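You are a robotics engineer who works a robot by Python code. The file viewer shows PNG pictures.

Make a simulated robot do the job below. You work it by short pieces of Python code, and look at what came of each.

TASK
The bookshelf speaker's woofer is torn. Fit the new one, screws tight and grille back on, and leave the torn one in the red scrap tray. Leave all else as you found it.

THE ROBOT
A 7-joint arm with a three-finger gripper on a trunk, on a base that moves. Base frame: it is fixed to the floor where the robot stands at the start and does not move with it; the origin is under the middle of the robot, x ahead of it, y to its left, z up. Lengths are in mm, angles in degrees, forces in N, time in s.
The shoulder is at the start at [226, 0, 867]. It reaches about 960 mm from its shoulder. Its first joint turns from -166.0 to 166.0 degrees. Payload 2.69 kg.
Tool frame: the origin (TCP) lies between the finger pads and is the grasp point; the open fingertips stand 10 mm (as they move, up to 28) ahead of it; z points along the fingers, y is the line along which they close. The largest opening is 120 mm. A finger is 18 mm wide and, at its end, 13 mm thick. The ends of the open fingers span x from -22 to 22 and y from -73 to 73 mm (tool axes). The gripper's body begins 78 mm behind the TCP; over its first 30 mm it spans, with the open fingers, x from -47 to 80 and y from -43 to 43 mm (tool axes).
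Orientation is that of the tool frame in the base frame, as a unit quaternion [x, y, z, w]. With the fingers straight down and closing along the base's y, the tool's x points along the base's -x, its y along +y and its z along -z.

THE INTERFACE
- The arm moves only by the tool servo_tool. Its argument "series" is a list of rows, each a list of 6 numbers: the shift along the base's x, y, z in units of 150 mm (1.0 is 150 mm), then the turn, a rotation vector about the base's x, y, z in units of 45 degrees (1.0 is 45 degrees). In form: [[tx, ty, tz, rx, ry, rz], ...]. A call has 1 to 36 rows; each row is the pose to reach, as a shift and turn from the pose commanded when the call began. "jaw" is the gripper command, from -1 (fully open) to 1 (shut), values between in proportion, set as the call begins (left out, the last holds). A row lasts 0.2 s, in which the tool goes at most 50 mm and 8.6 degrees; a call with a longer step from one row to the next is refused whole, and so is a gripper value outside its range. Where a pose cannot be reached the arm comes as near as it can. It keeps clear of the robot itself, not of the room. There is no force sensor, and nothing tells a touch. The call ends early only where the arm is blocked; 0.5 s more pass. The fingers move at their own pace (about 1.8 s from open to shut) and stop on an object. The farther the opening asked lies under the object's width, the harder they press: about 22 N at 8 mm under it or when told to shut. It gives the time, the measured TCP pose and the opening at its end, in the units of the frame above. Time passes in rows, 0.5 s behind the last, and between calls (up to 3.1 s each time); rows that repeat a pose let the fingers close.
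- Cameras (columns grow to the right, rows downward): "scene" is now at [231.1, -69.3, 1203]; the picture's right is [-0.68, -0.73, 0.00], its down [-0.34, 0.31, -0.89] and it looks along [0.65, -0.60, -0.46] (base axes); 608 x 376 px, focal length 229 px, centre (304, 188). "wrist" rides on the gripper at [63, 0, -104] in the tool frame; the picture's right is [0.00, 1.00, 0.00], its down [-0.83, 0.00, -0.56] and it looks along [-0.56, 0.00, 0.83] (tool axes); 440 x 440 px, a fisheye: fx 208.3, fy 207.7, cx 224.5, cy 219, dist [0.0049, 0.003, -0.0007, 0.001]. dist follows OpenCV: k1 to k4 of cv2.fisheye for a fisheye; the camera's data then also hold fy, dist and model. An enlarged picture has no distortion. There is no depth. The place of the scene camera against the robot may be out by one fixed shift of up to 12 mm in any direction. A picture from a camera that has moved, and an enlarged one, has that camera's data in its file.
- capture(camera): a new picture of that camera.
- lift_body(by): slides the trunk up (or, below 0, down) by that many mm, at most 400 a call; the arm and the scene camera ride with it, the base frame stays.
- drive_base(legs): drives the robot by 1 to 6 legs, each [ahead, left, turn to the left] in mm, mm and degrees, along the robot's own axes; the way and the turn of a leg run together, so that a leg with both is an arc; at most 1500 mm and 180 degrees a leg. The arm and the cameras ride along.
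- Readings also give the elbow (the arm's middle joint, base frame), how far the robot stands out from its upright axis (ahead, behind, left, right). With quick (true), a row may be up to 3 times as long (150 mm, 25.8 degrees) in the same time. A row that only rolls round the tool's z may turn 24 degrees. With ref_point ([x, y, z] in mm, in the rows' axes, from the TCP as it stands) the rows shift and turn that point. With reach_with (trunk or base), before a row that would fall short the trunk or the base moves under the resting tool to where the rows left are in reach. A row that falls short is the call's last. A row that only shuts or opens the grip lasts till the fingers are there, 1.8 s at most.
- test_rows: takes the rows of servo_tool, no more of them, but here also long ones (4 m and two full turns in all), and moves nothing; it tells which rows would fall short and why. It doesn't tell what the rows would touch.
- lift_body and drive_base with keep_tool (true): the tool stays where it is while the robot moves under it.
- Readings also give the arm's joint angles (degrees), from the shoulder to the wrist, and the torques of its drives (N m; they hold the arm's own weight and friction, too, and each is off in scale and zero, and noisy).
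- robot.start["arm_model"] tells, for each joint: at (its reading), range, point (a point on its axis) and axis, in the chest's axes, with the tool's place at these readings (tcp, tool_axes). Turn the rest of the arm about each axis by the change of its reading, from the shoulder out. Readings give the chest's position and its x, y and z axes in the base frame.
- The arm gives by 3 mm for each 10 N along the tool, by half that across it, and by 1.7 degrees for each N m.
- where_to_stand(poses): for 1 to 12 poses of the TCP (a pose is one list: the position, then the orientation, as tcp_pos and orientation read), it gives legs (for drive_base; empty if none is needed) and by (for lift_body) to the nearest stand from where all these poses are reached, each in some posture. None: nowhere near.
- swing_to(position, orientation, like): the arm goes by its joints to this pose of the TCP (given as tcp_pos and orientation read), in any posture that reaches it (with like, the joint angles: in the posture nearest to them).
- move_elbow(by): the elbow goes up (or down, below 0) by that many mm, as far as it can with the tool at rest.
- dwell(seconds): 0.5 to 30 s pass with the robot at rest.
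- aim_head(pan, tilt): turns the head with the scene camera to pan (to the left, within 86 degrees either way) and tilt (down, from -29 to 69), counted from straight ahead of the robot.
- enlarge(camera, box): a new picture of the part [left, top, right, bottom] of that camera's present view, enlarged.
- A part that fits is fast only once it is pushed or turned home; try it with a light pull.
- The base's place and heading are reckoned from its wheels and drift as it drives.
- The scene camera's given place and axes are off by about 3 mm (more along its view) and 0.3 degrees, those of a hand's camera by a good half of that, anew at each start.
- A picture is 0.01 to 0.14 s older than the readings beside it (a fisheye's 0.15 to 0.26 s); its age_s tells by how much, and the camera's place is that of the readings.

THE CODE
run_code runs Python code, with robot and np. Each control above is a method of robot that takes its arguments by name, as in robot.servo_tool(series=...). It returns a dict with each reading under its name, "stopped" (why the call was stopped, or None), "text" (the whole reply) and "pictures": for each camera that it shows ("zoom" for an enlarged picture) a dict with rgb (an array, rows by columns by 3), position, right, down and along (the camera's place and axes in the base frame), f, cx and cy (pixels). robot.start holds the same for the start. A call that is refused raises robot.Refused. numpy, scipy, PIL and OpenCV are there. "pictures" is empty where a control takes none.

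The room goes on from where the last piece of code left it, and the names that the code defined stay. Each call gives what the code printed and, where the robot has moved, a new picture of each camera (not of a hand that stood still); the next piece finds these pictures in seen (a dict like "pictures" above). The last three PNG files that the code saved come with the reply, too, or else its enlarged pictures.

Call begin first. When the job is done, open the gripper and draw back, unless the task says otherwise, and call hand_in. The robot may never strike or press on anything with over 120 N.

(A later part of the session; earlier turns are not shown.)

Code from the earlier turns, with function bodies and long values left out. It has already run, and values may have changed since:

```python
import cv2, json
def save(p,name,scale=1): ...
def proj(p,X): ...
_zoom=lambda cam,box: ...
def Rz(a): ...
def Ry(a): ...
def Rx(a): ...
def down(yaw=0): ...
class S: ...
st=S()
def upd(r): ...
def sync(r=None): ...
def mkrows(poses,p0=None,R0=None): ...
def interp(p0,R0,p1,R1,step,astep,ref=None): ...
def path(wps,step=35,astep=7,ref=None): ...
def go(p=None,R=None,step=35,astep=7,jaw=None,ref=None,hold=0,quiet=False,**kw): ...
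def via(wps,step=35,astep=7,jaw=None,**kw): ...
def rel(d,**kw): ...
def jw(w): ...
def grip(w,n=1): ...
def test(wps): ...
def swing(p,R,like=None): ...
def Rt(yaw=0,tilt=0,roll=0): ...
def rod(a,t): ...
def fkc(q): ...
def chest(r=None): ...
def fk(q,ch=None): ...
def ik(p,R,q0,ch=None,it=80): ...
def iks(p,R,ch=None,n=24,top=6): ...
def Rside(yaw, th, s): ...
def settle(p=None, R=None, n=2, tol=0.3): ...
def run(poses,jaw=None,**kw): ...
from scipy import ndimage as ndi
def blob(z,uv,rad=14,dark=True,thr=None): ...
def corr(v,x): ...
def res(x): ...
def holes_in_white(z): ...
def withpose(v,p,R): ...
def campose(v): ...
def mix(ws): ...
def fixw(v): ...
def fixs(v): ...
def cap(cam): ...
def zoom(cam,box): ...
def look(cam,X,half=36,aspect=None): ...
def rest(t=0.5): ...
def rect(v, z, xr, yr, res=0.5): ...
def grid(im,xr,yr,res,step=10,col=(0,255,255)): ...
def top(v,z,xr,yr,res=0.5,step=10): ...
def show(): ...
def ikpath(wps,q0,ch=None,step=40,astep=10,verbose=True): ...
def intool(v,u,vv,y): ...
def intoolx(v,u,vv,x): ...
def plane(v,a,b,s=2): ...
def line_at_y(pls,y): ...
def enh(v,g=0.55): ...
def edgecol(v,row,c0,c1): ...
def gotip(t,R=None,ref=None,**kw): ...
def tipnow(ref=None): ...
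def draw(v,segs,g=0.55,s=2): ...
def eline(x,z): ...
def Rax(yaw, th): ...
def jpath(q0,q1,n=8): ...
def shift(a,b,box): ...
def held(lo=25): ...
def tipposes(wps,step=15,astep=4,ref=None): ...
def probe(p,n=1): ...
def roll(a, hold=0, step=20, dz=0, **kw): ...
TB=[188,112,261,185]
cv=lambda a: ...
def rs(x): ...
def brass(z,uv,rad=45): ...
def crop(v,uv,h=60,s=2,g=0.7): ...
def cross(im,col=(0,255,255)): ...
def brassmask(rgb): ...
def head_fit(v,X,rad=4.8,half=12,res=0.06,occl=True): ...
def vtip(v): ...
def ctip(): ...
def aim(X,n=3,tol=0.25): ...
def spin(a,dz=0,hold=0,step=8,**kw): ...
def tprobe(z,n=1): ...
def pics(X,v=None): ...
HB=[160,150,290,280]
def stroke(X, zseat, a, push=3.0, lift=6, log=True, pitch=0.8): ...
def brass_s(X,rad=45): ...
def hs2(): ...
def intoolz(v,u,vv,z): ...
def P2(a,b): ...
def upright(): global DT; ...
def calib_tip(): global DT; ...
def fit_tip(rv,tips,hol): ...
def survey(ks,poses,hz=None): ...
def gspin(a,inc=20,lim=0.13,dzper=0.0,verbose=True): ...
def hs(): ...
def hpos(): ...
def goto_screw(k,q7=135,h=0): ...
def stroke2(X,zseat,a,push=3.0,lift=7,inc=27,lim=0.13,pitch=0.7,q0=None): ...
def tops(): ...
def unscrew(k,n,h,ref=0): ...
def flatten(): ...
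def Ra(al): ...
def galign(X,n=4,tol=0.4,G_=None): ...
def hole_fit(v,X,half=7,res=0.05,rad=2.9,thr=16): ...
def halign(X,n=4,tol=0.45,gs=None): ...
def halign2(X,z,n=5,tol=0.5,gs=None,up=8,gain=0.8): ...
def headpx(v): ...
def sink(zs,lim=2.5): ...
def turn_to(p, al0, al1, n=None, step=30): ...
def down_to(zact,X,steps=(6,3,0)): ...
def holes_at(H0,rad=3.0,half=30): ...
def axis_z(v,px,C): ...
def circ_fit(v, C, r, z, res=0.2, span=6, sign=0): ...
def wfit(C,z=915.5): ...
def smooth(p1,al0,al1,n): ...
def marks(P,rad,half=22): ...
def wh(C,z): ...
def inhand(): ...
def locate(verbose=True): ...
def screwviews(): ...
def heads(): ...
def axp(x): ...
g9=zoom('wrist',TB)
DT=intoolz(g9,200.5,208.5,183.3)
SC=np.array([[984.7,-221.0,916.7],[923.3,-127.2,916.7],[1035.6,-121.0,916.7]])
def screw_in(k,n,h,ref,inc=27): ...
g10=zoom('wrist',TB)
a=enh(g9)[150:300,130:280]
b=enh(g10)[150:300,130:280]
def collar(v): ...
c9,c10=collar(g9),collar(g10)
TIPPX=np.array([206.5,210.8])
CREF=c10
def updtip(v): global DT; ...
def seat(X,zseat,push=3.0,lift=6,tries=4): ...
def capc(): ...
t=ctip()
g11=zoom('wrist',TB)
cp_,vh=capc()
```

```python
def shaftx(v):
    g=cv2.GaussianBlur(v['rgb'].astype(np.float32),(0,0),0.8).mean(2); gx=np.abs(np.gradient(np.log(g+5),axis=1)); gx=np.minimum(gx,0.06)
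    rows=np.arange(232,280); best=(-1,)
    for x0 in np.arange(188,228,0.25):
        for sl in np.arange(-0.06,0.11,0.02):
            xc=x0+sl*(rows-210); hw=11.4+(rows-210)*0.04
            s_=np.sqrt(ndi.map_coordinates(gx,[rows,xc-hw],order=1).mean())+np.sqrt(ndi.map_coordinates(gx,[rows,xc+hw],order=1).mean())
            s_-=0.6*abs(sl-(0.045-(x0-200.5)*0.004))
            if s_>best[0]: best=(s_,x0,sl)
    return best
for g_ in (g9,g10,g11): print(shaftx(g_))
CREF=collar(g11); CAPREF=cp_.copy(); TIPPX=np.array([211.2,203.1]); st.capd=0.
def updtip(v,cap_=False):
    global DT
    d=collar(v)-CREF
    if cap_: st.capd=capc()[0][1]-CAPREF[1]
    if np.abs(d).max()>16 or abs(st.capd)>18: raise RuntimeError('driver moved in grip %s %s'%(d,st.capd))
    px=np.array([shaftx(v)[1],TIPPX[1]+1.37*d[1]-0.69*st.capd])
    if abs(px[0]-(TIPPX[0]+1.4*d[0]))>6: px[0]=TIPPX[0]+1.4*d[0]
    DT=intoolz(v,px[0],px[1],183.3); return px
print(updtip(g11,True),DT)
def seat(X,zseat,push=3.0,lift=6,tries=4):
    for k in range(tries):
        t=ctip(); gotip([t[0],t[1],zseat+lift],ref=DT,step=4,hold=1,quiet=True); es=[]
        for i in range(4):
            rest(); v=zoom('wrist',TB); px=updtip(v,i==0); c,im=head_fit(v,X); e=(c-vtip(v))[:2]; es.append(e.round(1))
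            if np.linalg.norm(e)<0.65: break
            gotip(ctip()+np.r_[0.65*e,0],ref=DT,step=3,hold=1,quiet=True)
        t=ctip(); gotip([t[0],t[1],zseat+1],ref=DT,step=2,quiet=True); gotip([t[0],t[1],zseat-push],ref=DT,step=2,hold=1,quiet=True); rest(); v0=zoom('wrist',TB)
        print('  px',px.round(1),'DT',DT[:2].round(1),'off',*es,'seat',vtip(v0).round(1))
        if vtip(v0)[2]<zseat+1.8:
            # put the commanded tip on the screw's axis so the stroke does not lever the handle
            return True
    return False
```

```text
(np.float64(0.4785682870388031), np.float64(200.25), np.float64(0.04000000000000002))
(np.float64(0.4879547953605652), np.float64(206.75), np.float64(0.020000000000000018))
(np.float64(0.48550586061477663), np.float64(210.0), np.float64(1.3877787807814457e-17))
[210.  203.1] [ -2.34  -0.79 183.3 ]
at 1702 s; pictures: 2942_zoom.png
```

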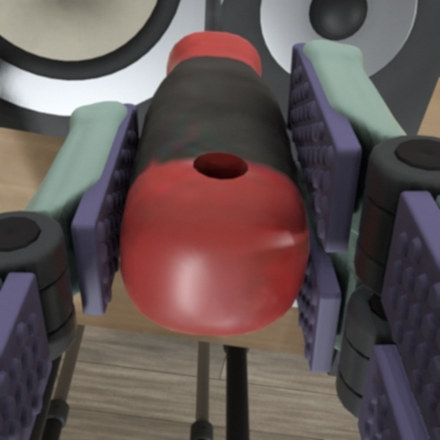

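```python
def screw_in(k,n,h,ref,inc=27):
    T=[]; rest(); a,s=tops(); print('tops',a.round(2),round(a[k]-a[ref],2))
    for i in range(n):
        P,d=stroke2(SC[k]+[0,0,h],915.8+h,270,inc=inc if h>1.0 else 12); b,s=tops(); dh=(b[k]-b[ref])-(a[k]-a[ref]); a=b; h=max(0,h+0.5*dh-0.5*d/360*0.7)
        s=look('scene',SC[k],half=19); T.append(np.vstack([P[:,440:],crop(s,proj(s,SC[k]+[0,0,5]),h=55,s=4)])); print('  tops',b.round(2),'moved %.2f h %.2f'%(dh,h))
        if d!=270 or dh>-0.1 or abs(hpos()[0]-152)>12: break
    save(np.hstack(T[-4:]),'a.png'); return h
gotip([*SC[0][:2],927],ref=DT,step=4,hold=1)
h=screw_in(0,2,0.8,1)
```

```text
t 1703.2 p [ 989.1 -223.  1108.5] err [ 1.9 -1.3 -1.8] rerr [-0.  -0.4  0.1] w 32.0 q [ -42.  114.   71.   70. -108. -114.  133.] elb [ 702.  -73. 1184.] 
tops [925.51 930.42 928.44] -4.91
  px [208.  203.5] DT [-2.4 -1.3] off [0.2 1.7] [0.  0.5] seat [ 985.7 -221.2  917.2]
    12:0.03/916.9 24:-0.05/916.8 36:0.00/916.0 48:-0.01/916.0 60:-0.02/916.4 72:0.00/916.4 84:0.00/916.8 96:-0.04/916.7 108:0.00/916.8 120:-0.05/916.8 132:0.01/916.7 144:-0.05/915.1 156:-0.07/916.1 168:0.01/916.5 180:0.02/916.4 192:0.03/916.4 204:-0.02/916.4 216:0.02/916.5 228:0.02/916.5 240:0.01/915.5 252:0.07/914.7 264:0.02/914.7 270:-0.02/914.7
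  turned 270 end [ 984.9 -221.7  915.2] handle (153, 334)
  tops [924.92 930.56 928.36] moved -0.72 h 0.18
  px [211.5 204.7] DT [-2.7 -0.4] off [-0.5  0.1] seat [ 985.3 -221.3  916.3]
    12:0.00/915.8 24:0.04/915.8 36:0.02/915.8 48:0.04/915.2 60:0.00/915.0 72:-0.04/914.9 84:-0.02/916.2 96:-0.02/916.2 108:0.03/917.1 120:0.02/917.0 132:0.11/913.7 144:0.01/913.7 156:0.05/915.6 168:0.14/915.6
  turned 168 end [ 986.1 -221.7  915.1] handle (153, 334)
  tops [924.62 930.38 928.37] moved -0.12 h 0.00
at 1753 s; pictures: scene, wrist, a.png
```

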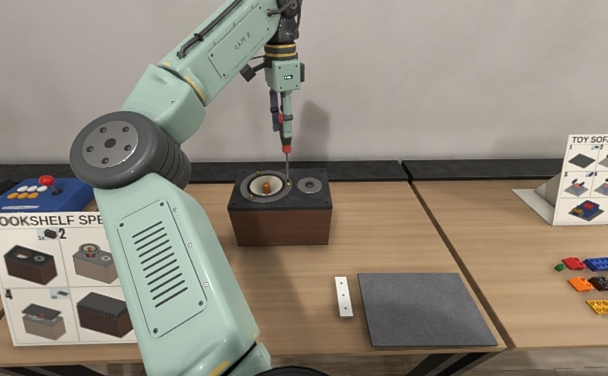

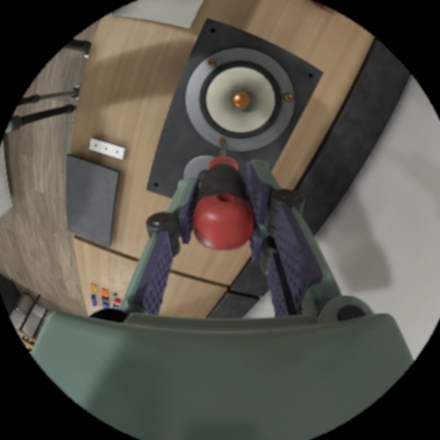

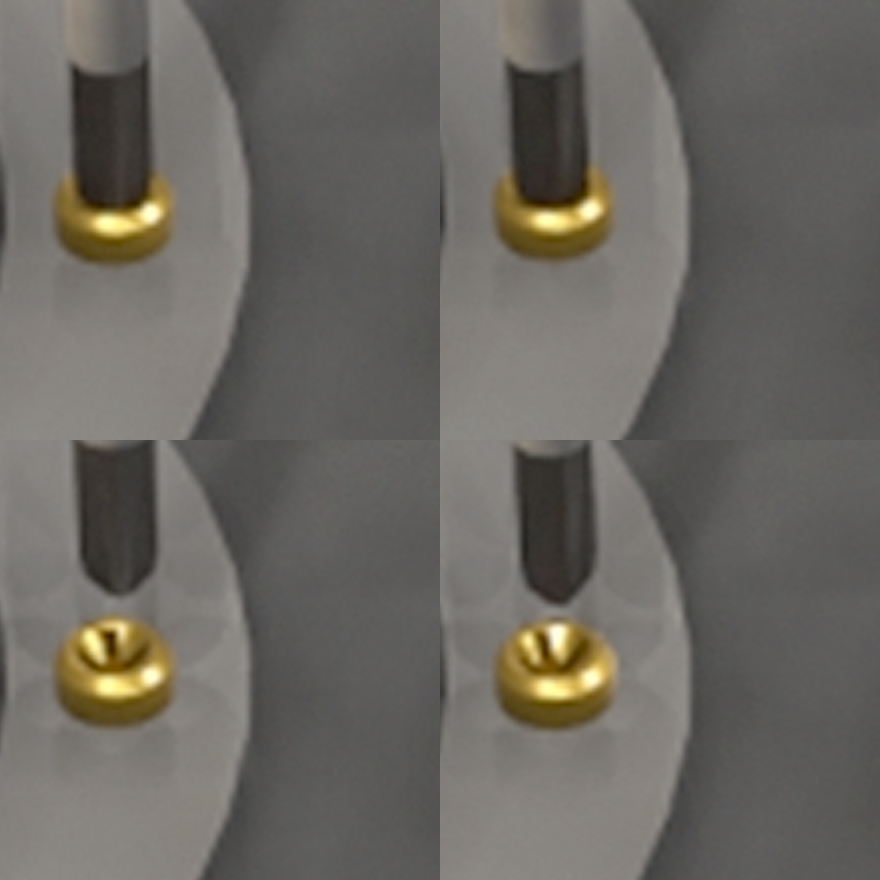

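```python
def tighten(k,lim=0.22,amax=60,step=3,push=4.0):
    if not seat(SC[k],915.8,push): raise RuntimeError('no seat')
    log=[]; done=0; top_=0
    while done<amax and st.q[6]<165:
        spin(step,hold=0); done+=step; a=st.tau[6]; rest(); b=st.tau[6]; log.append('%d:%.2f/%.2f'%(done,a,b)); top_=max(top_,b)
        if b>lim: break
    v1=zoom('wrist',TB); print('   ',' '.join(log)); print('   tip',vtip(v1).round(1),'handle',hpos(),'w',st.w)
    return done,v1
def release(back=2):
    spin(-back,hold=1); t=ctip(); gotip([t[0],t[1],926],ref=DT,step=2,hold=1,quiet=True); rest(); print('   released',st.tau[6],hpos(),st.w)
def crossview(k):
    v=zoom('wrist',TB); X=SC[k]+[0,0,1.9]; im=rect(v,X[2],(X[0]-7,X[0]+7),(X[1]-7,X[1]+7),0.04); return (255*(im/255.)**0.6).astype(np.uint8)
t=ctip(); gotip([t[0],t[1],934],ref=DT,step=4,hold=1,quiet=True); rest(); c0=crossview(0)
d,v1=tighten(0,lim=0.2)
release(); t=ctip(); gotip([t[0],t[1],934],ref=DT,step=4,hold=1,quiet=True); rest(); c1=crossview(0)
print(tops()[0].round(2)); save(np.hstack([c0,c1]),'a.png',1.5)
```

```text
px [210.5 206.5] DT [-3.2 -0.7] off [-1.9  2.4] [-0.4  0.5] seat [ 985.2 -221.6  915.6]
    3:0.02/0.06 6:0.11/0.12 9:0.17/0.10 12:0.13/0.04 15:0.18/0.02 18:0.16/0.08 21:0.16/0.08 24:0.08/0.14 27:0.19/0.08 30:0.16/0.06 33:0.14/0.14 36:0.18/0.08 39:0.21/0.15 42:0.17/0.17 45:0.22/0.06 48:0.25/0.14 51:0.24/0.15 54:0.16/0.09 57:0.29/0.12 60:0.20/0.20
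   tip [ 983.9 -221.1  916.3] handle (153, 337) w 32.0
   released -0.04 (154, 337) 32.0
[924.45 930.37 928.34]
at 1785 s; pictures: scene, wrist, a.png
```

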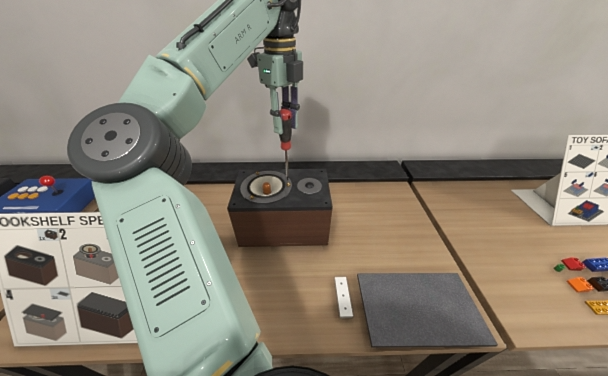

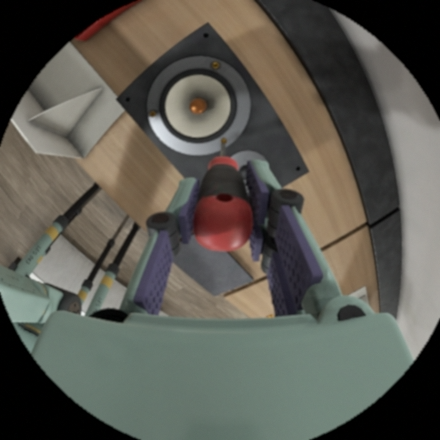

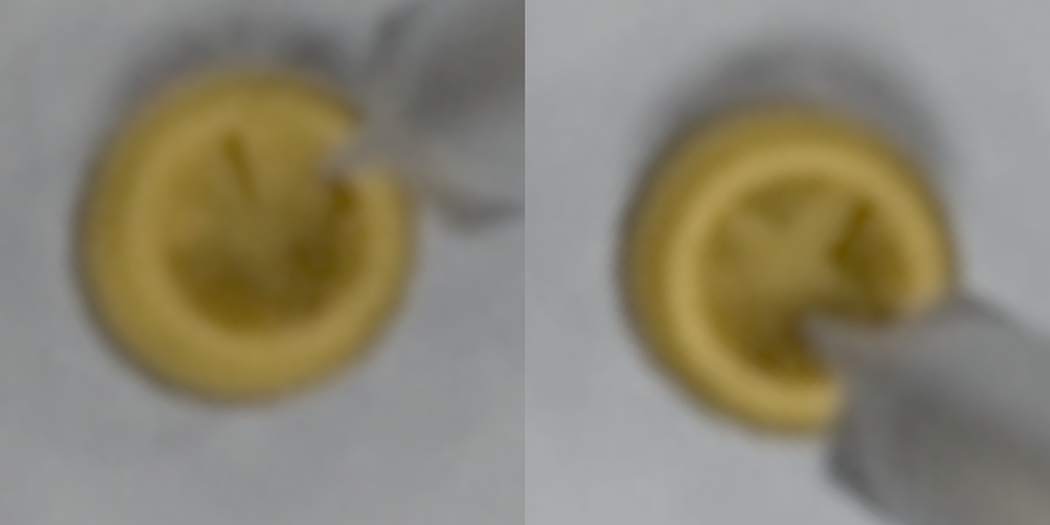

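```python
def hang():
    v=zoom('wrist',HB); im=cv2.GaussianBlur(v['rgb'],(0,0),1.2).astype(float); R_=im[...,0]; rr=(im[...,0]-im[...,1])/(im[...,0]+im[...,1]+8)
    sub=R_[130:205,160:280]; red=rr[130:205,160:280]>0.25
    best=(-1e9,)
    yy,xx=np.mgrid[-17:18,-33:34]; e=(xx/26.)**2+(yy/12.5)**2
    inn=(e<0.8).astype(np.float32); ring=((e>1.2)&(e<1.7)&(yy>-3)).astype(np.float32)
    L=np.log(R_+5).astype(np.float32); RR=np.clip(rr,0,0.35).astype(np.float32)
    sc=cv2.filter2D(L,-1,ring/ring.sum()-inn/inn.sum())+4*cv2.filter2D(RR,-1,inn/inn.sum())
    s_=sc[140:195,175:265]; i,j=np.unravel_index(s_.argmax(),s_.shape); return np.array([j+175,i+140])
print(hang(),st.q[6])
def tighten(k,lim=0.3,amax=60,step=3,push=4.0,slip=6):
    if not seat(SC[k],915.8,push): raise RuntimeError('no seat')
    log=[]; done=0; h0=hang(); over=0
    while done<amax and st.q[6]<165:
        spin(step,hold=0); done+=step; a=st.tau[6]; rest(); b=st.tau[6]; h1=hang(); log.append('%d:%.2f/%.2f(%d,%d)'%(done,a,b,*(h1-h0)))
        if min(a,b+0.08)>lim or np.abs(h1-h0).max()>slip: break
    v1=zoom('wrist',TB); print('   ',' '.join(log)); print('   tip',vtip(v1).round(1),'handle',hpos(),'w',st.w)
    return done,v1
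d,v1=tighten(0,lim=0.3,amax=45)
release(); t=ctip(); gotip([t[0],t[1],934],ref=DT,step=4,hold=1,quiet=True); rest(); c2=crossview(0); print(hang())
print(tops()[0].round(2)); save(np.hstack([c0,c1,c2]),'a.png',1.3)
```

```text
[220 169] 90.1
  px [211.2 204.2] DT [-2.6 -0.5] off [ 0.3 -1.3] [ 0.1 -0.3] seat [ 985.2 -220.4  916.5]
    3:0.20/0.11(0,1) 6:0.26/0.18(-1,1) 9:0.27/0.09(-1,0) 12:0.19/0.11(-1,0) 15:0.24/0.13(-1,0) 18:0.23/0.19(-1,0) 21:0.32/0.14(-1,0) 24:0.33/0.23(-2,-1)
   tip [ 984.8 -220.3  915.5] handle (153, 337) w 32.0
   released -0.03 (154, 337) 32.0
[218 169]
[924.83 930.33 928.42]
at 1804 s; pictures: scene, wrist, a.png
```

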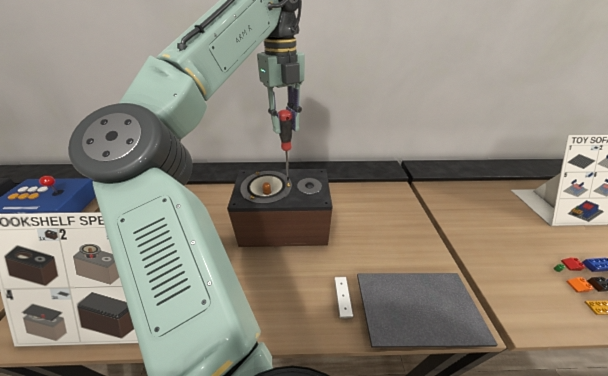

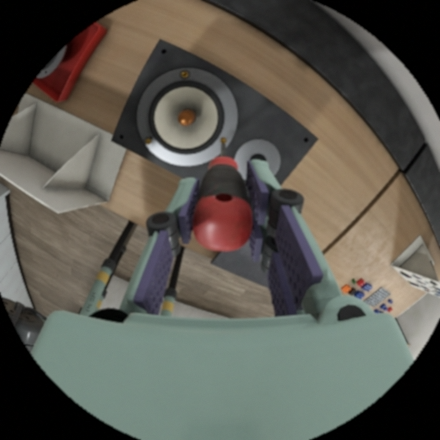

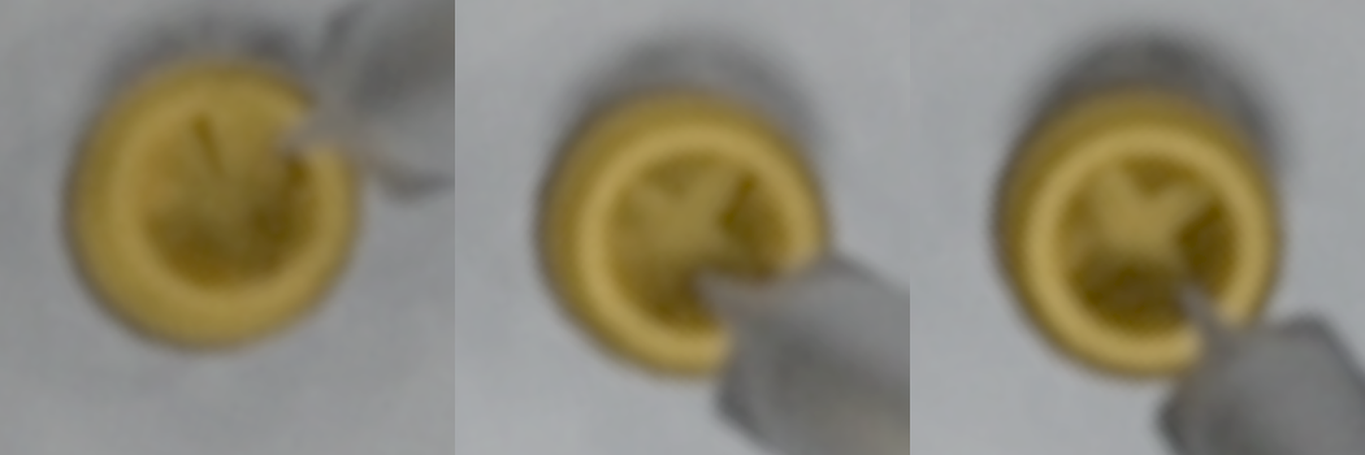

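```python
d,v1=tighten(0,lim=0.42,amax=30,step=2,push=4.5,slip=5)
release(); t=ctip(); gotip([t[0],t[1],934],ref=DT,step=4,hold=1,quiet=True); rest(); c3=crossview(0); print(hang())
print(tops()[0].round(2)); save(np.hstack([c1,c2,c3]),'a.png',1.3); save(enh(zoom('wrist',HB)),'b.png',1.3)
```

```text
px [215.5 203.7] DT [-2.5  0.6] off [ 0.4 -0.2] seat [ 985.7 -221.   916.1]
    2:0.27/0.11(0,0) 4:0.29/0.16(0,0) 6:0.34/0.22(0,2) 8:0.25/0.25(0,2) 10:0.31/0.19(-1,1) 12:0.32/0.27(-1,2) 14:0.33/0.25(-2,2) 16:0.37/0.26(-2,3) 18:0.35/0.26(-2,2) 20:0.31/0.24(-2,4) 22:0.30/0.23(-2,3) 24:0.38/0.30(-3,3) 26:0.38/0.24(-3,3) 28:0.40/0.23(-3,3) 30:0.43/0.30(-3,3)
   tip [ 984.4 -222.3  915.7] handle (156, 338) w 32.0
   released -0.01 (156, 337) 32.0
[215 172]
[924.61 930.25 928.35]
at 1828 s; pictures: scene, wrist, a.png, b.png
```

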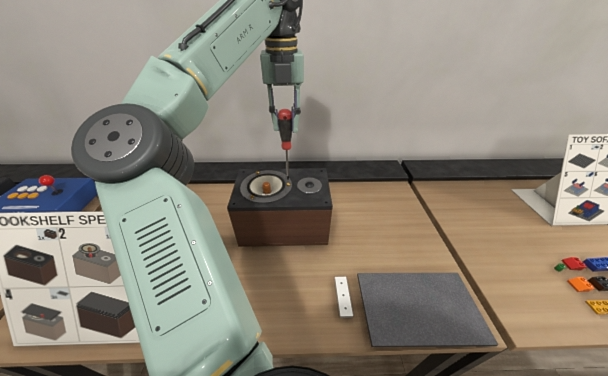

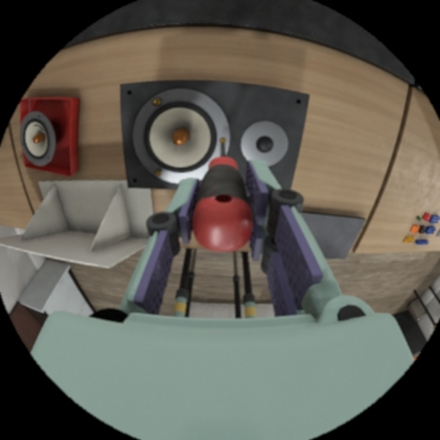

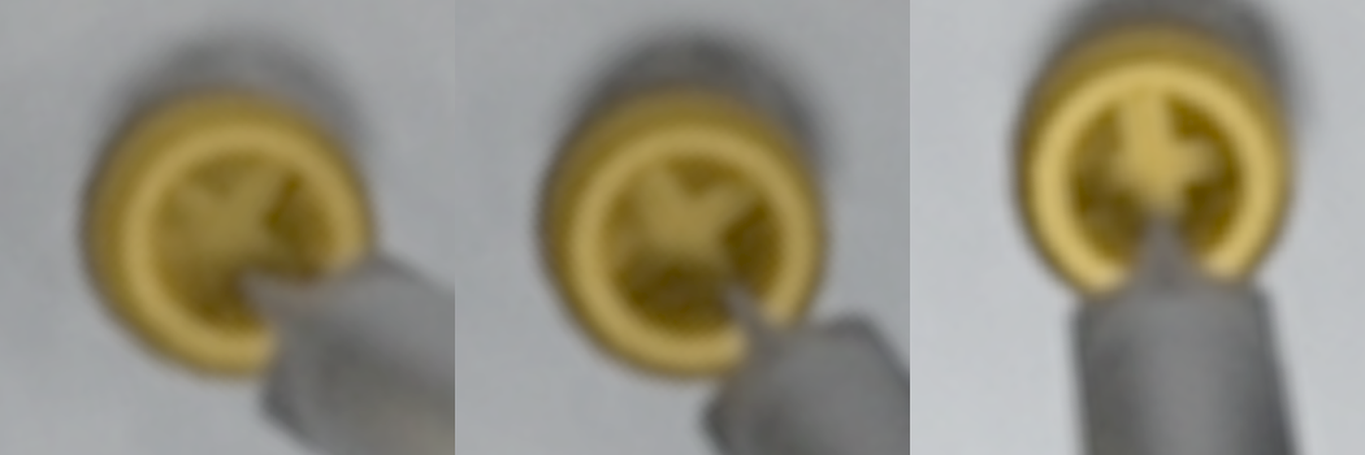

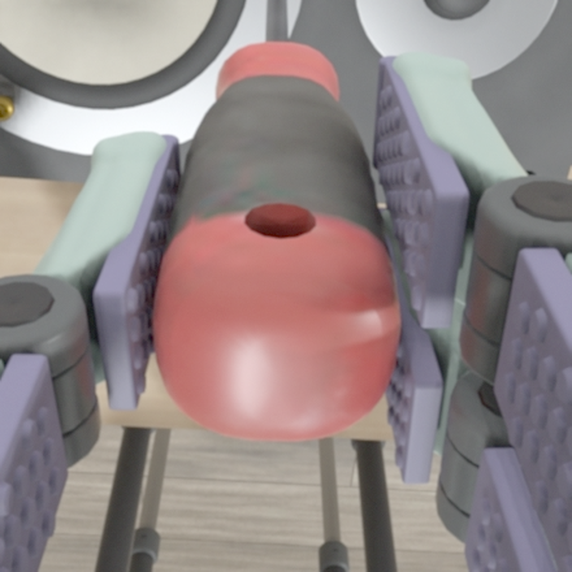

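```python
v=zoom('wrist',TB); print(updtip(v,True),DT,collar(v)-CREF,st.capd)
v=goto_screw(1,q7=-135,h=3); held()
c,im=head_fit(v,SC[1]+[0,0,3]); print(c); SC[1,:2]=0.5*(SC[1,:2]+c[:2])
h=screw_in(1,2,3.0,2)
```

```text
[211.25 202.98] [ -2.31  -0.47 183.3 ] [-1.75  1.43] 3.0
t 1835.1 p [ 924.4 -130.6 1108.8] err [ 0.8 -1.1 -1.5] rerr [ 0.   0.  -0.3] w 32.0 q [ -63.  121.   75.   81. -120. -108. -132.] elb [ 605.  -13. 1221.] 
   aim off [0.04 1.11] tip [ 923.9 -128.1  926.5] cmd [ 923.3 -127.2  927. ] r 4.29
   aim off [-0.07  0.23] tip [ 924.1 -128.   926.8] cmd [ 923.3 -126.1  927. ] r 4.31
[ 923.99 -127.73  919.7 ]
tops [924.63 929.91 928.28] 1.63
  px [211.  204.5] DT [-2.7 -0.5] off [-0.2 -0.1] seat [ 923.5 -127.6  918.2]
    27:-0.01/917.8 54:-0.02/917.8 81:-0.01/918.4 108:0.06/918.3 135:-0.07/917.9 162:0.04/917.8 189:0.02/918.2 216:-0.07/917.9 243:0.01/917.5 270:0.00/917.2
  turned 270 end [ 923.1 -127.1  917.8] handle (156, 338)
  tops [924.45 929.09 928.46] moved -1.00 h 2.24
  px [206.  204.9] DT [-2.8 -1.8] off [-1.8 -1.3] [ 0.1 -0.3] seat [ 925.7 -126.5  918.2]
    27:-0.06/917.8 54:0.03/917.8 81:-0.01/917.7 108:0.03/917.4 135:-0.07/917.4 162:0.00/917.8 189:-0.06/917.0 216:0.05/916.0 243:0.00/915.5 270:-0.04/917.6
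  turned 270 end [ 922.6 -126.1  917.5] handle (156, 339)
  tops [924.89 928.49 928.39] moved -0.53 h 1.71
at 1877 s; pictures: scene, wrist, a.png
```

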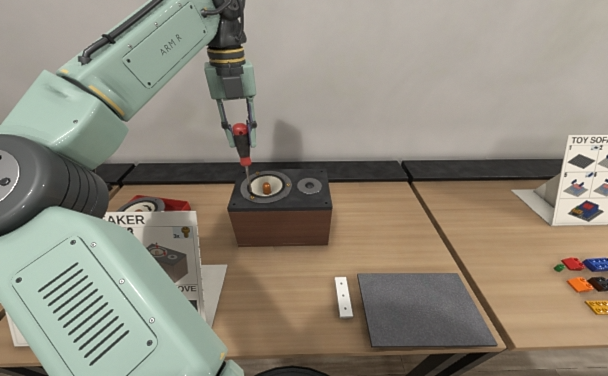

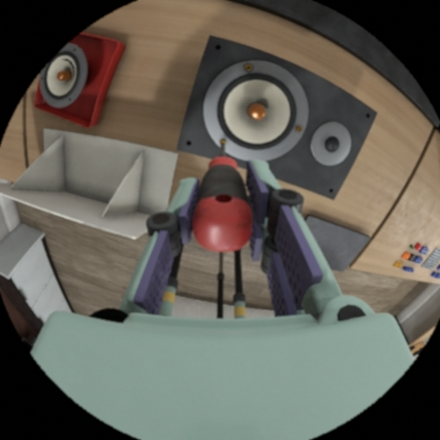

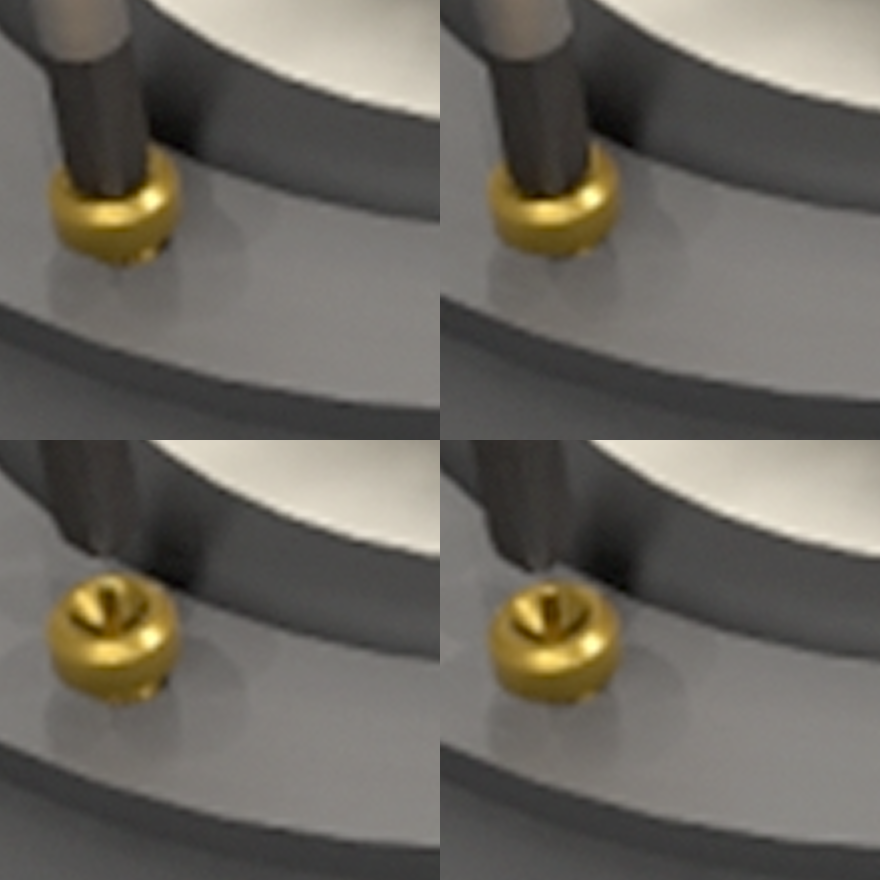

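```python
h=screw_in(1,4,1.85,2)
```

```text
tops [924.92 928.44 928.42] 0.02
  px [211.  205.8] DT [-3.  -0.5] off [ 0.2 -0.6] seat [ 924.1 -126.3  917.3]
    27:-0.05/916.5 54:-0.02/917.6 81:0.01/917.5 108:0.02/917.3 135:0.03/917.2 162:0.04/917.0 189:-0.01/916.0 216:-0.04/917.1 243:-0.07/916.6 270:0.01/916.1
  turned 270 end [ 922.3 -128.4  915.9] handle (159, 341)
  tops [924.81 927.95 928.45] moved -0.52 h 1.33
  px [209.8 199.3] DT [-1.4 -0.9] off [0.5 1.4] [-0.1  0.2] seat [ 925.3 -127.1  917.1]
    27:0.04/915.5 54:0.03/915.4 81:0.01/915.4 108:0.04/916.0 135:-0.03/917.3 162:0.06/915.5 189:0.04/916.4 216:-0.03/916.3 243:0.02/914.9 270:0.03/915.7
  turned 270 end [ 922.1 -127.   916.1] handle (161, 342)
  tops [924.86 927.27 928.46] moved -0.69 h 0.72
  px [209.5 196.9] DT [-0.9 -0.9] off [2.2 1.1] [0.1 1. ] [ 0.1 -0.7] [ 0.2 -0.6] seat [ 923.9 -126.1  915.3]
    12:0.01/916.2 24:-0.06/915.3 36:0.02/915.7 48:0.02/916.2 60:-0.01/915.8 72:0.00/915.8 84:0.03/915.2 96:-0.02/915.1 108:-0.01/915.4 120:0.00/915.1 132:0.02/915.9 144:0.01/915.8 156:0.04/915.7 168:0.01/915.7 180:0.01/915.6 192:0.03/915.3 204:0.00/915.7 216:-0.09/914.7 228:-0.02/915.3 240:0.01/913.8 252:-0.04/913.8 264:-0.02/915.2 270:-0.01/915.2
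  turned 270 end [ 924.7 -127.5  914.7] handle (159, 342)
  tops [924.48 926.77 928.41] moved -0.45 h 0.23
  px [211.  202.6] DT [-2.2 -0.5] off [-1.2 -2.1] [-0.4 -0.8] [0.3 0.3] seat [ 923.2 -128.2  915.6]
    12:-0.01/915.2 24:-0.06/914.9 36:-0.02/914.8 48:0.00/915.1 60:0.00/915.5 72:-0.03/914.8 84:-0.01/913.6 96:0.03/915.6 108:0.04/915.5 120:0.03/915.3 132:0.01/914.4 144:0.06/915.0 156:0.06/915.4 168:0.07/914.9 180:0.14/914.9
  turned 180 end [ 922.5 -127.6  915. ] handle (158, 341)
  tops [924.82 926.38 928.15] moved -0.13 h 0.00
at 1976 s; pictures: scene, wrist, a.png
```

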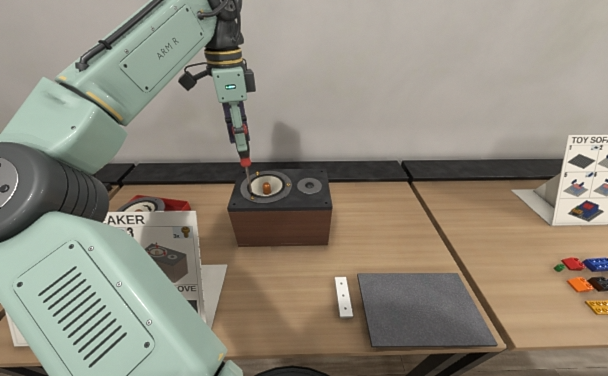

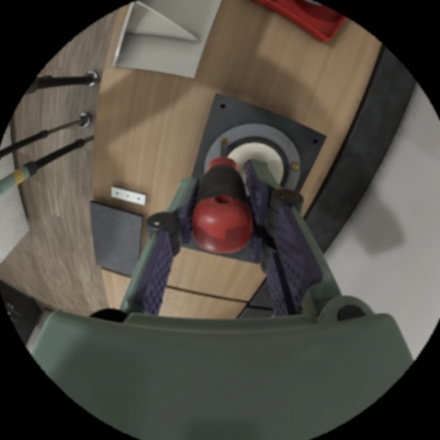

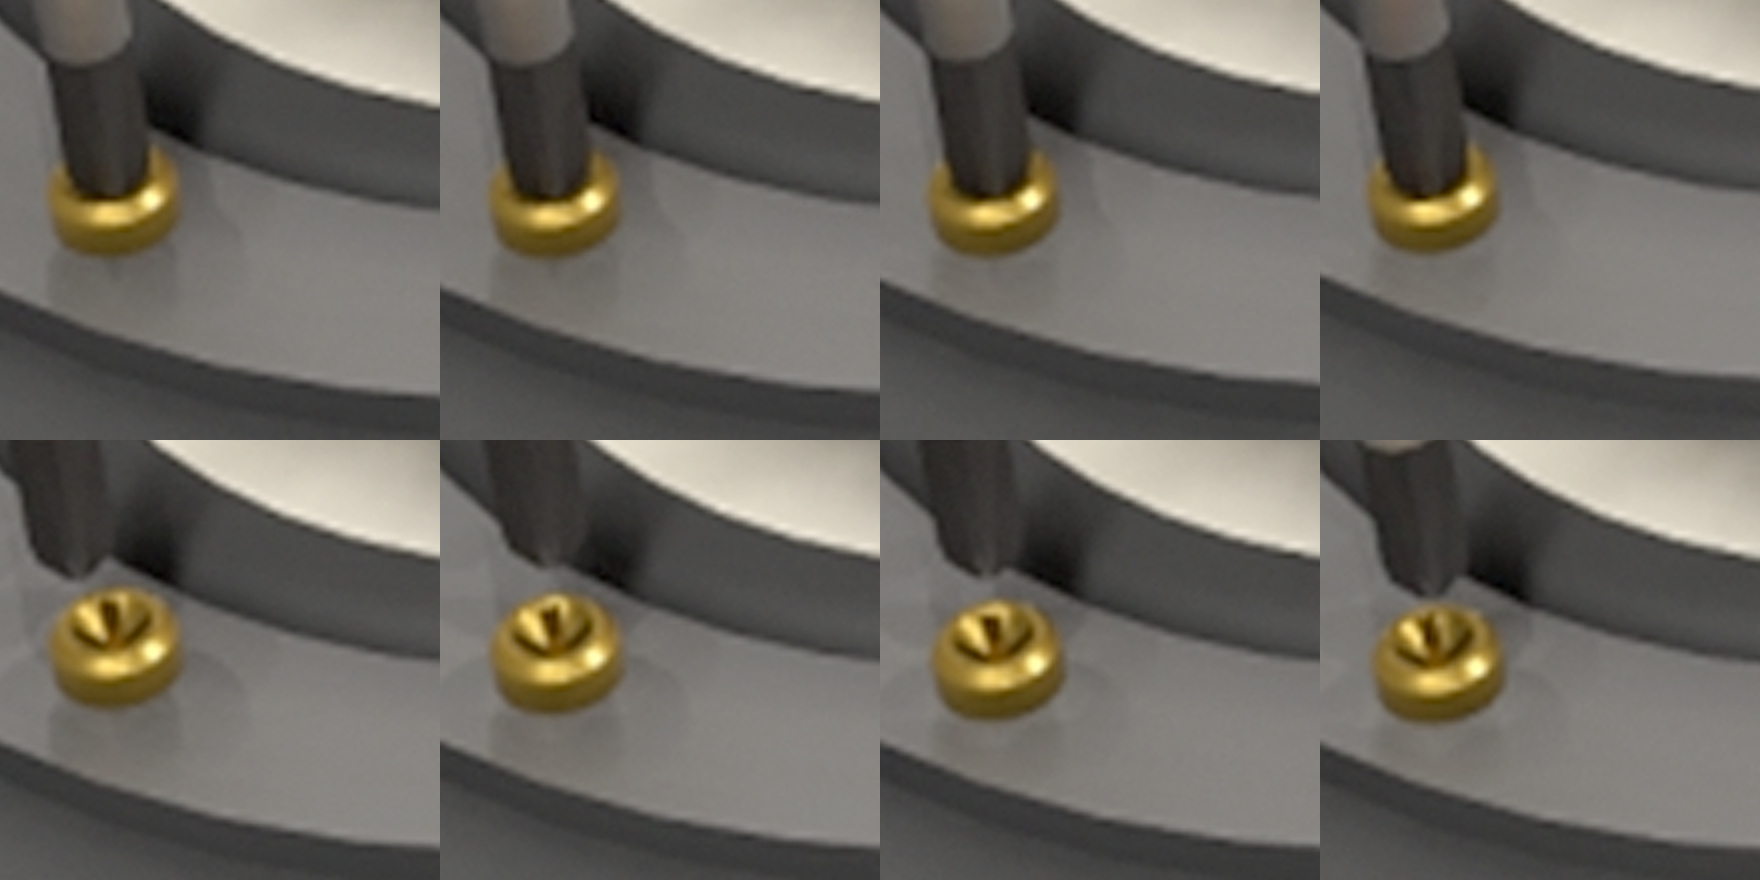

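```python
t=ctip(); gotip([t[0],t[1],934],ref=DT,step=4,hold=1,quiet=True); rest(); c0=crossview(1); print(hang(),st.q[6])
d,v1=tighten(1,lim=0.36,amax=104,step=4,push=4.3,slip=7)
release(); t=ctip(); gotip([t[0],t[1],934],ref=DT,step=4,hold=1,quiet=True); rest(); c1=crossview(1); print(hang())
print(tops()[0].round(2)); save(np.hstack([c0,c1]),'a.png',1.3); save(enh(zoom('wrist',HB)),'b.png',1.3)
```

```text
[210 178] 41.6
  px [213.  203.3] DT [-2.4 -0. ] off [0.4 0.9] [0.4 0.8] [-0.2  0.7] [-0.3  0.7] seat [ 923.8 -127.1  915.1]
    4:0.15/0.09(0,-1) 8:0.17/0.06(1,-1) 12:0.16/0.05(3,-1) 16:0.17/0.11(4,-2) 20:0.20/0.09(4,-2) 24:0.22/0.12(5,-2) 28:0.18/0.09(5,-2) 32:0.20/0.10(5,-4) 36:0.26/0.13(6,-5) 40:0.25/0.10(6,-5) 44:0.21/0.09(6,-4) 48:0.24/0.15(5,-4) 52:0.25/0.18(5,-4) 56:0.28/0.17(5,-5) 60:0.30/0.14(4,-6) 64:0.31/0.25(4,-5) 68:0.35/0.23(4,-4) 72:0.35/0.15(4,-5) 76:0.30/0.18(3,-4) 80:0.31/0.26(3,-4) 84:0.37/0.15(3,-4) 88:0.35/0.28(3,-4) 92:0.36/0.22(2,-4) 96:0.40/0.34(2,-4)
   tip [ 924.6 -126.2  914.4] handle (157, 339) w 32.0
   released -0.01 (158, 340) 32.0
[212 173]
[924.9  926.48 928.48]
at 2016 s; pictures: scene, wrist, a.png, b.png
```

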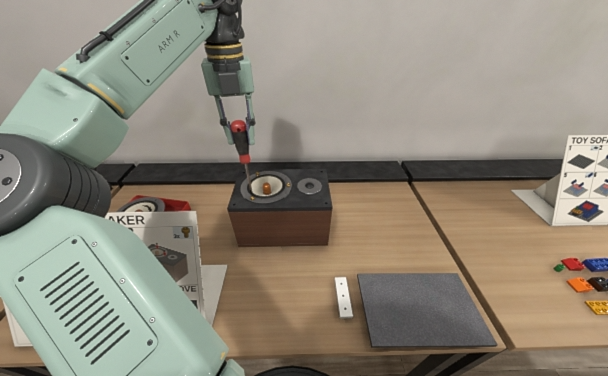

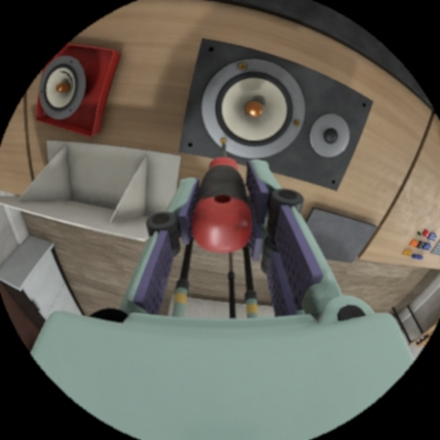

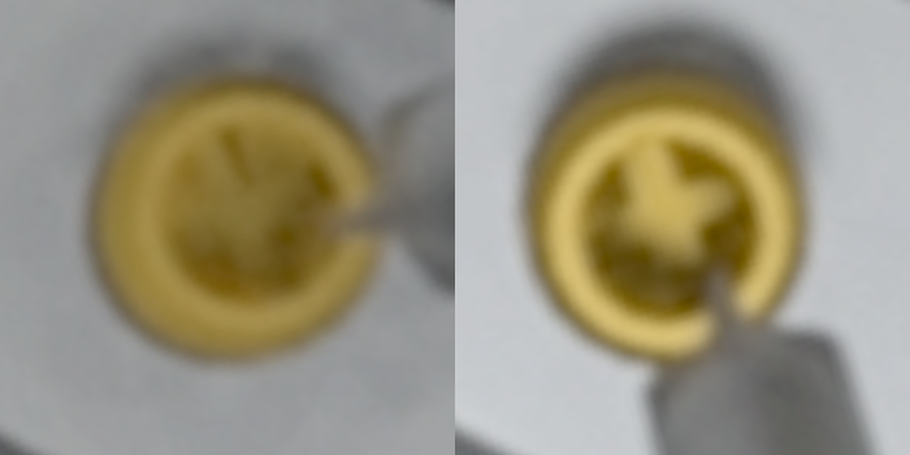

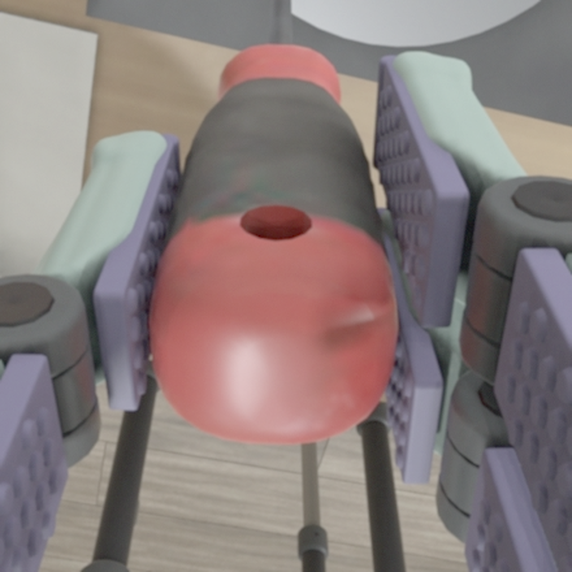

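```python
v=zoom('wrist',TB); print(updtip(v,True),DT,collar(v)-CREF,st.capd)
v=goto_screw(2,q7=-135,h=3); held()
c,im=head_fit(v,SC[2]+[0,0,3]); print(c); SC[2,:2]=0.5*(SC[2,:2]+c[:2])
h=screw_in(2,2,3.0,1)
```

```text
[216.75 206.36] [ -3.13   0.93 183.3 ] [0.25 4.9 ] 5.0
t 2024.1 p [1036.7 -124.4 1107.7] err [-1.5 -1.4 -2.6] rerr [0.  0.1 0.2] w 32.0 q [ -39.  123.   97.   47. -120. -107. -134.] elb [ 700.  -99. 1223.] 
   aim off [1.08 0.62] tip [1033.8 -121.7  925. ] cmd [1035.6 -121.   927. ] r 4.48
   aim off [-1.05  0.52] tip [1036.5 -122.   926.2] cmd [1036.7 -120.4  927. ] r 4.44
[1035.43 -121.53  919.7 ]
tops [924.78 926.38 928.17] 1.79
  px [208.4 207. ] DT [-3.3 -1.2] off [-3.  -0.7] [-0.9 -0.7] [-1.  -0.8] [-1.  -0.8] seat [1037.7 -119.7  917.5]
    27:0.01/918.3 54:0.01/918.2 81:0.02/918.4 108:-0.06/918.8 135:0.03/918.0 162:0.04/917.1 189:0.01/917.9 216:-0.05/917.7 243:-0.04/918.5 270:-0.02/916.9
  turned 270 end [1033.3 -120.7  917.1] handle (159, 340)
  tops [924.77 926.52 927.67] moved -0.63 h 2.42
  px [207.4 203.5] DT [-2.4 -1.5] off [0.5 1.2] [-0.6  0.2] [-0.5  0.3] seat [1036.5 -119.9  916. ]
    27:0.03/917.2 54:-0.01/917.6 81:-0.02/916.9 108:-0.04/916.9 135:0.02/917.1 162:-0.05/916.9 189:-0.05/916.6 216:-0.06/917.3 243:0.03/917.1 270:0.01/917.2
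  turned 270 end [1034.5 -120.9  916.8] handle (158, 340)
  tops [924.74 926.34 927.11] moved -0.38 h 1.97
at 2072 s; pictures: scene, wrist, a.png
```

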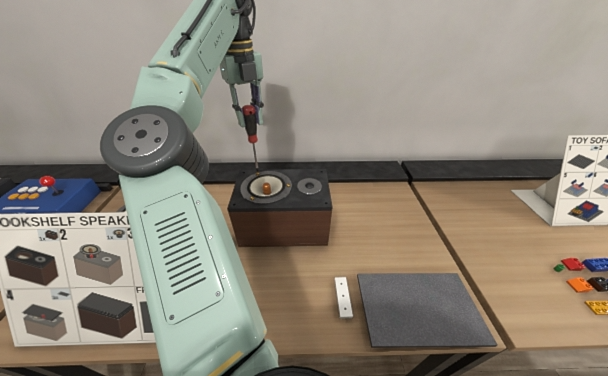

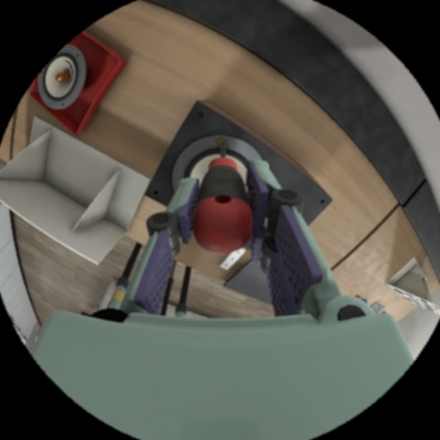

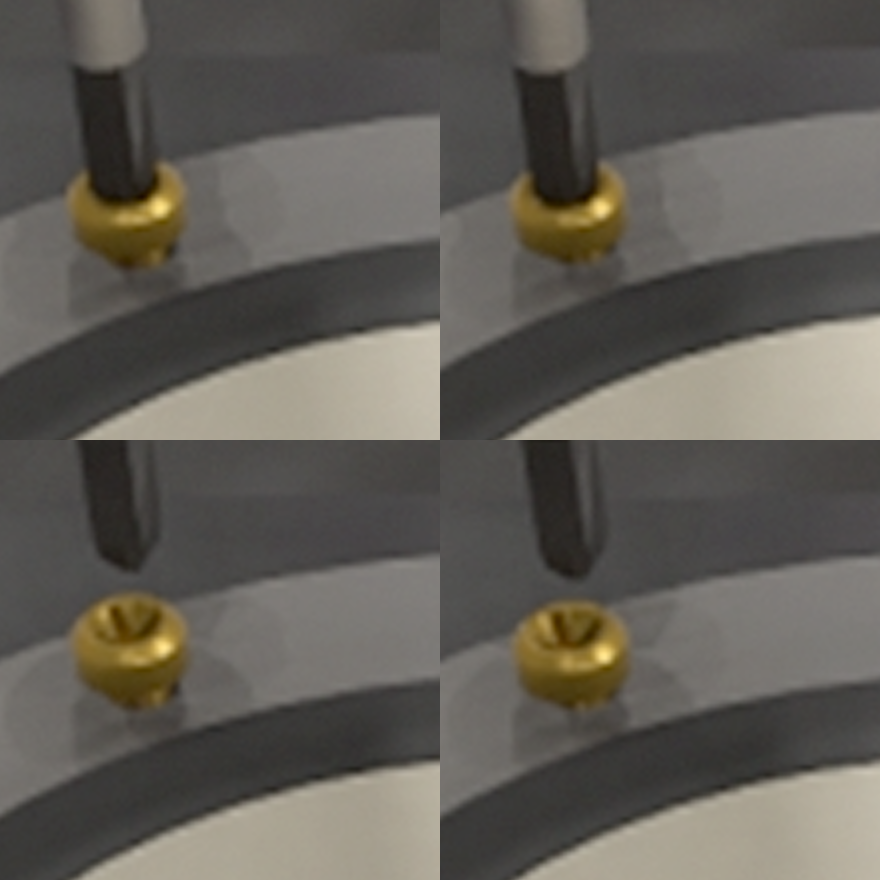

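```python
h=screw_in(2,4,1.9,1)
```

```text
tops [924.75 926.34 927.15] 0.81
  px [205.2 206.5] DT [-3.2 -2. ] off [-1.1 -0.4] [-0.2 -0.4] seat [1036.3 -119.6  916.5]
    27:0.00/915.3 54:-0.01/916.2 81:-0.06/915.8 108:0.00/915.7 135:-0.04/915.6 162:0.00/915.9 189:0.03/915.9 216:0.03/915.8 243:-0.03/916.0 270:-0.01/915.6
  turned 270 end [1034.3 -120.4  915.9] handle (159, 340)
  tops [924.65 926.42 926.72] moved -0.51 h 1.38
  px [204.9 204.3] DT [-2.6 -2.1] off [ 1.1 -0.1] [1.6 0.7] [-0.8 -0.2] [-1.  -0.2] seat [1036.5 -120.2  915.6]
    27:0.00/915.5 54:0.01/915.2 81:-0.02/915.8 108:-0.08/915.8 135:-0.05/914.0 162:0.00/915.3 189:-0.08/913.8 216:-0.05/914.6 243:-0.03/915.1 270:-0.06/915.6
  turned 270 end [1035.  -120.1  915.1] handle (158, 340)
  tops [924.75 926.5  926.09] moved -0.72 h 0.76
  px [204.2 207.6] DT [-3.4 -2.3] off [ 0.  -1.9] [-0.  -1.1] [0.7 0.3] [ 0.  -0.5] seat [1036.7 -119.5  915.9]
    12:0.00/914.2 24:0.02/914.0 36:0.03/916.0 48:0.00/915.7 60:-0.05/915.5 72:0.03/915.4 84:0.01/915.1 96:-0.04/916.1 108:0.04/916.0 120:0.01/915.6 132:-0.01/915.4 144:0.02/914.3 156:-0.01/914.3 168:-0.01/916.2 180:0.02/916.1 192:0.00/913.4 204:-0.01/914.7 216:-0.03/914.8 228:-0.04/915.5 240:0.03/914.0 252:0.03/915.0 264:-0.02/915.5 270:0.03/915.4
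  turned 270 end [1033.7 -121.3  915. ] handle (160, 341)
  tops [924.53 926.22 925.36] moved -0.45 h 0.27
  px [203.8 204.1] DT [-2.6 -2.3] off [0.2 2.4] [-1.1 -0.5] [-0.3 -0.6] [-0.3 -0.6] seat [1036.9 -121.7  915. ]
    12:-0.01/915.1 24:0.01/914.6 36:-0.02/914.6 48:-0.06/914.5 60:-0.04/915.1 72:0.03/914.8 84:0.02/914.4 96:0.05/914.2 108:0.00/914.0 120:-0.02/915.3 132:0.03/915.3 144:0.06/913.4 156:0.08/914.1 168:0.14/915.2
  turned 168 end [1034.7 -122.2  915. ] handle (159, 341)
  tops [924.86 926.53 925.08] moved -0.58 h 0.00
at 2175 s; pictures: scene, wrist, a.png
```

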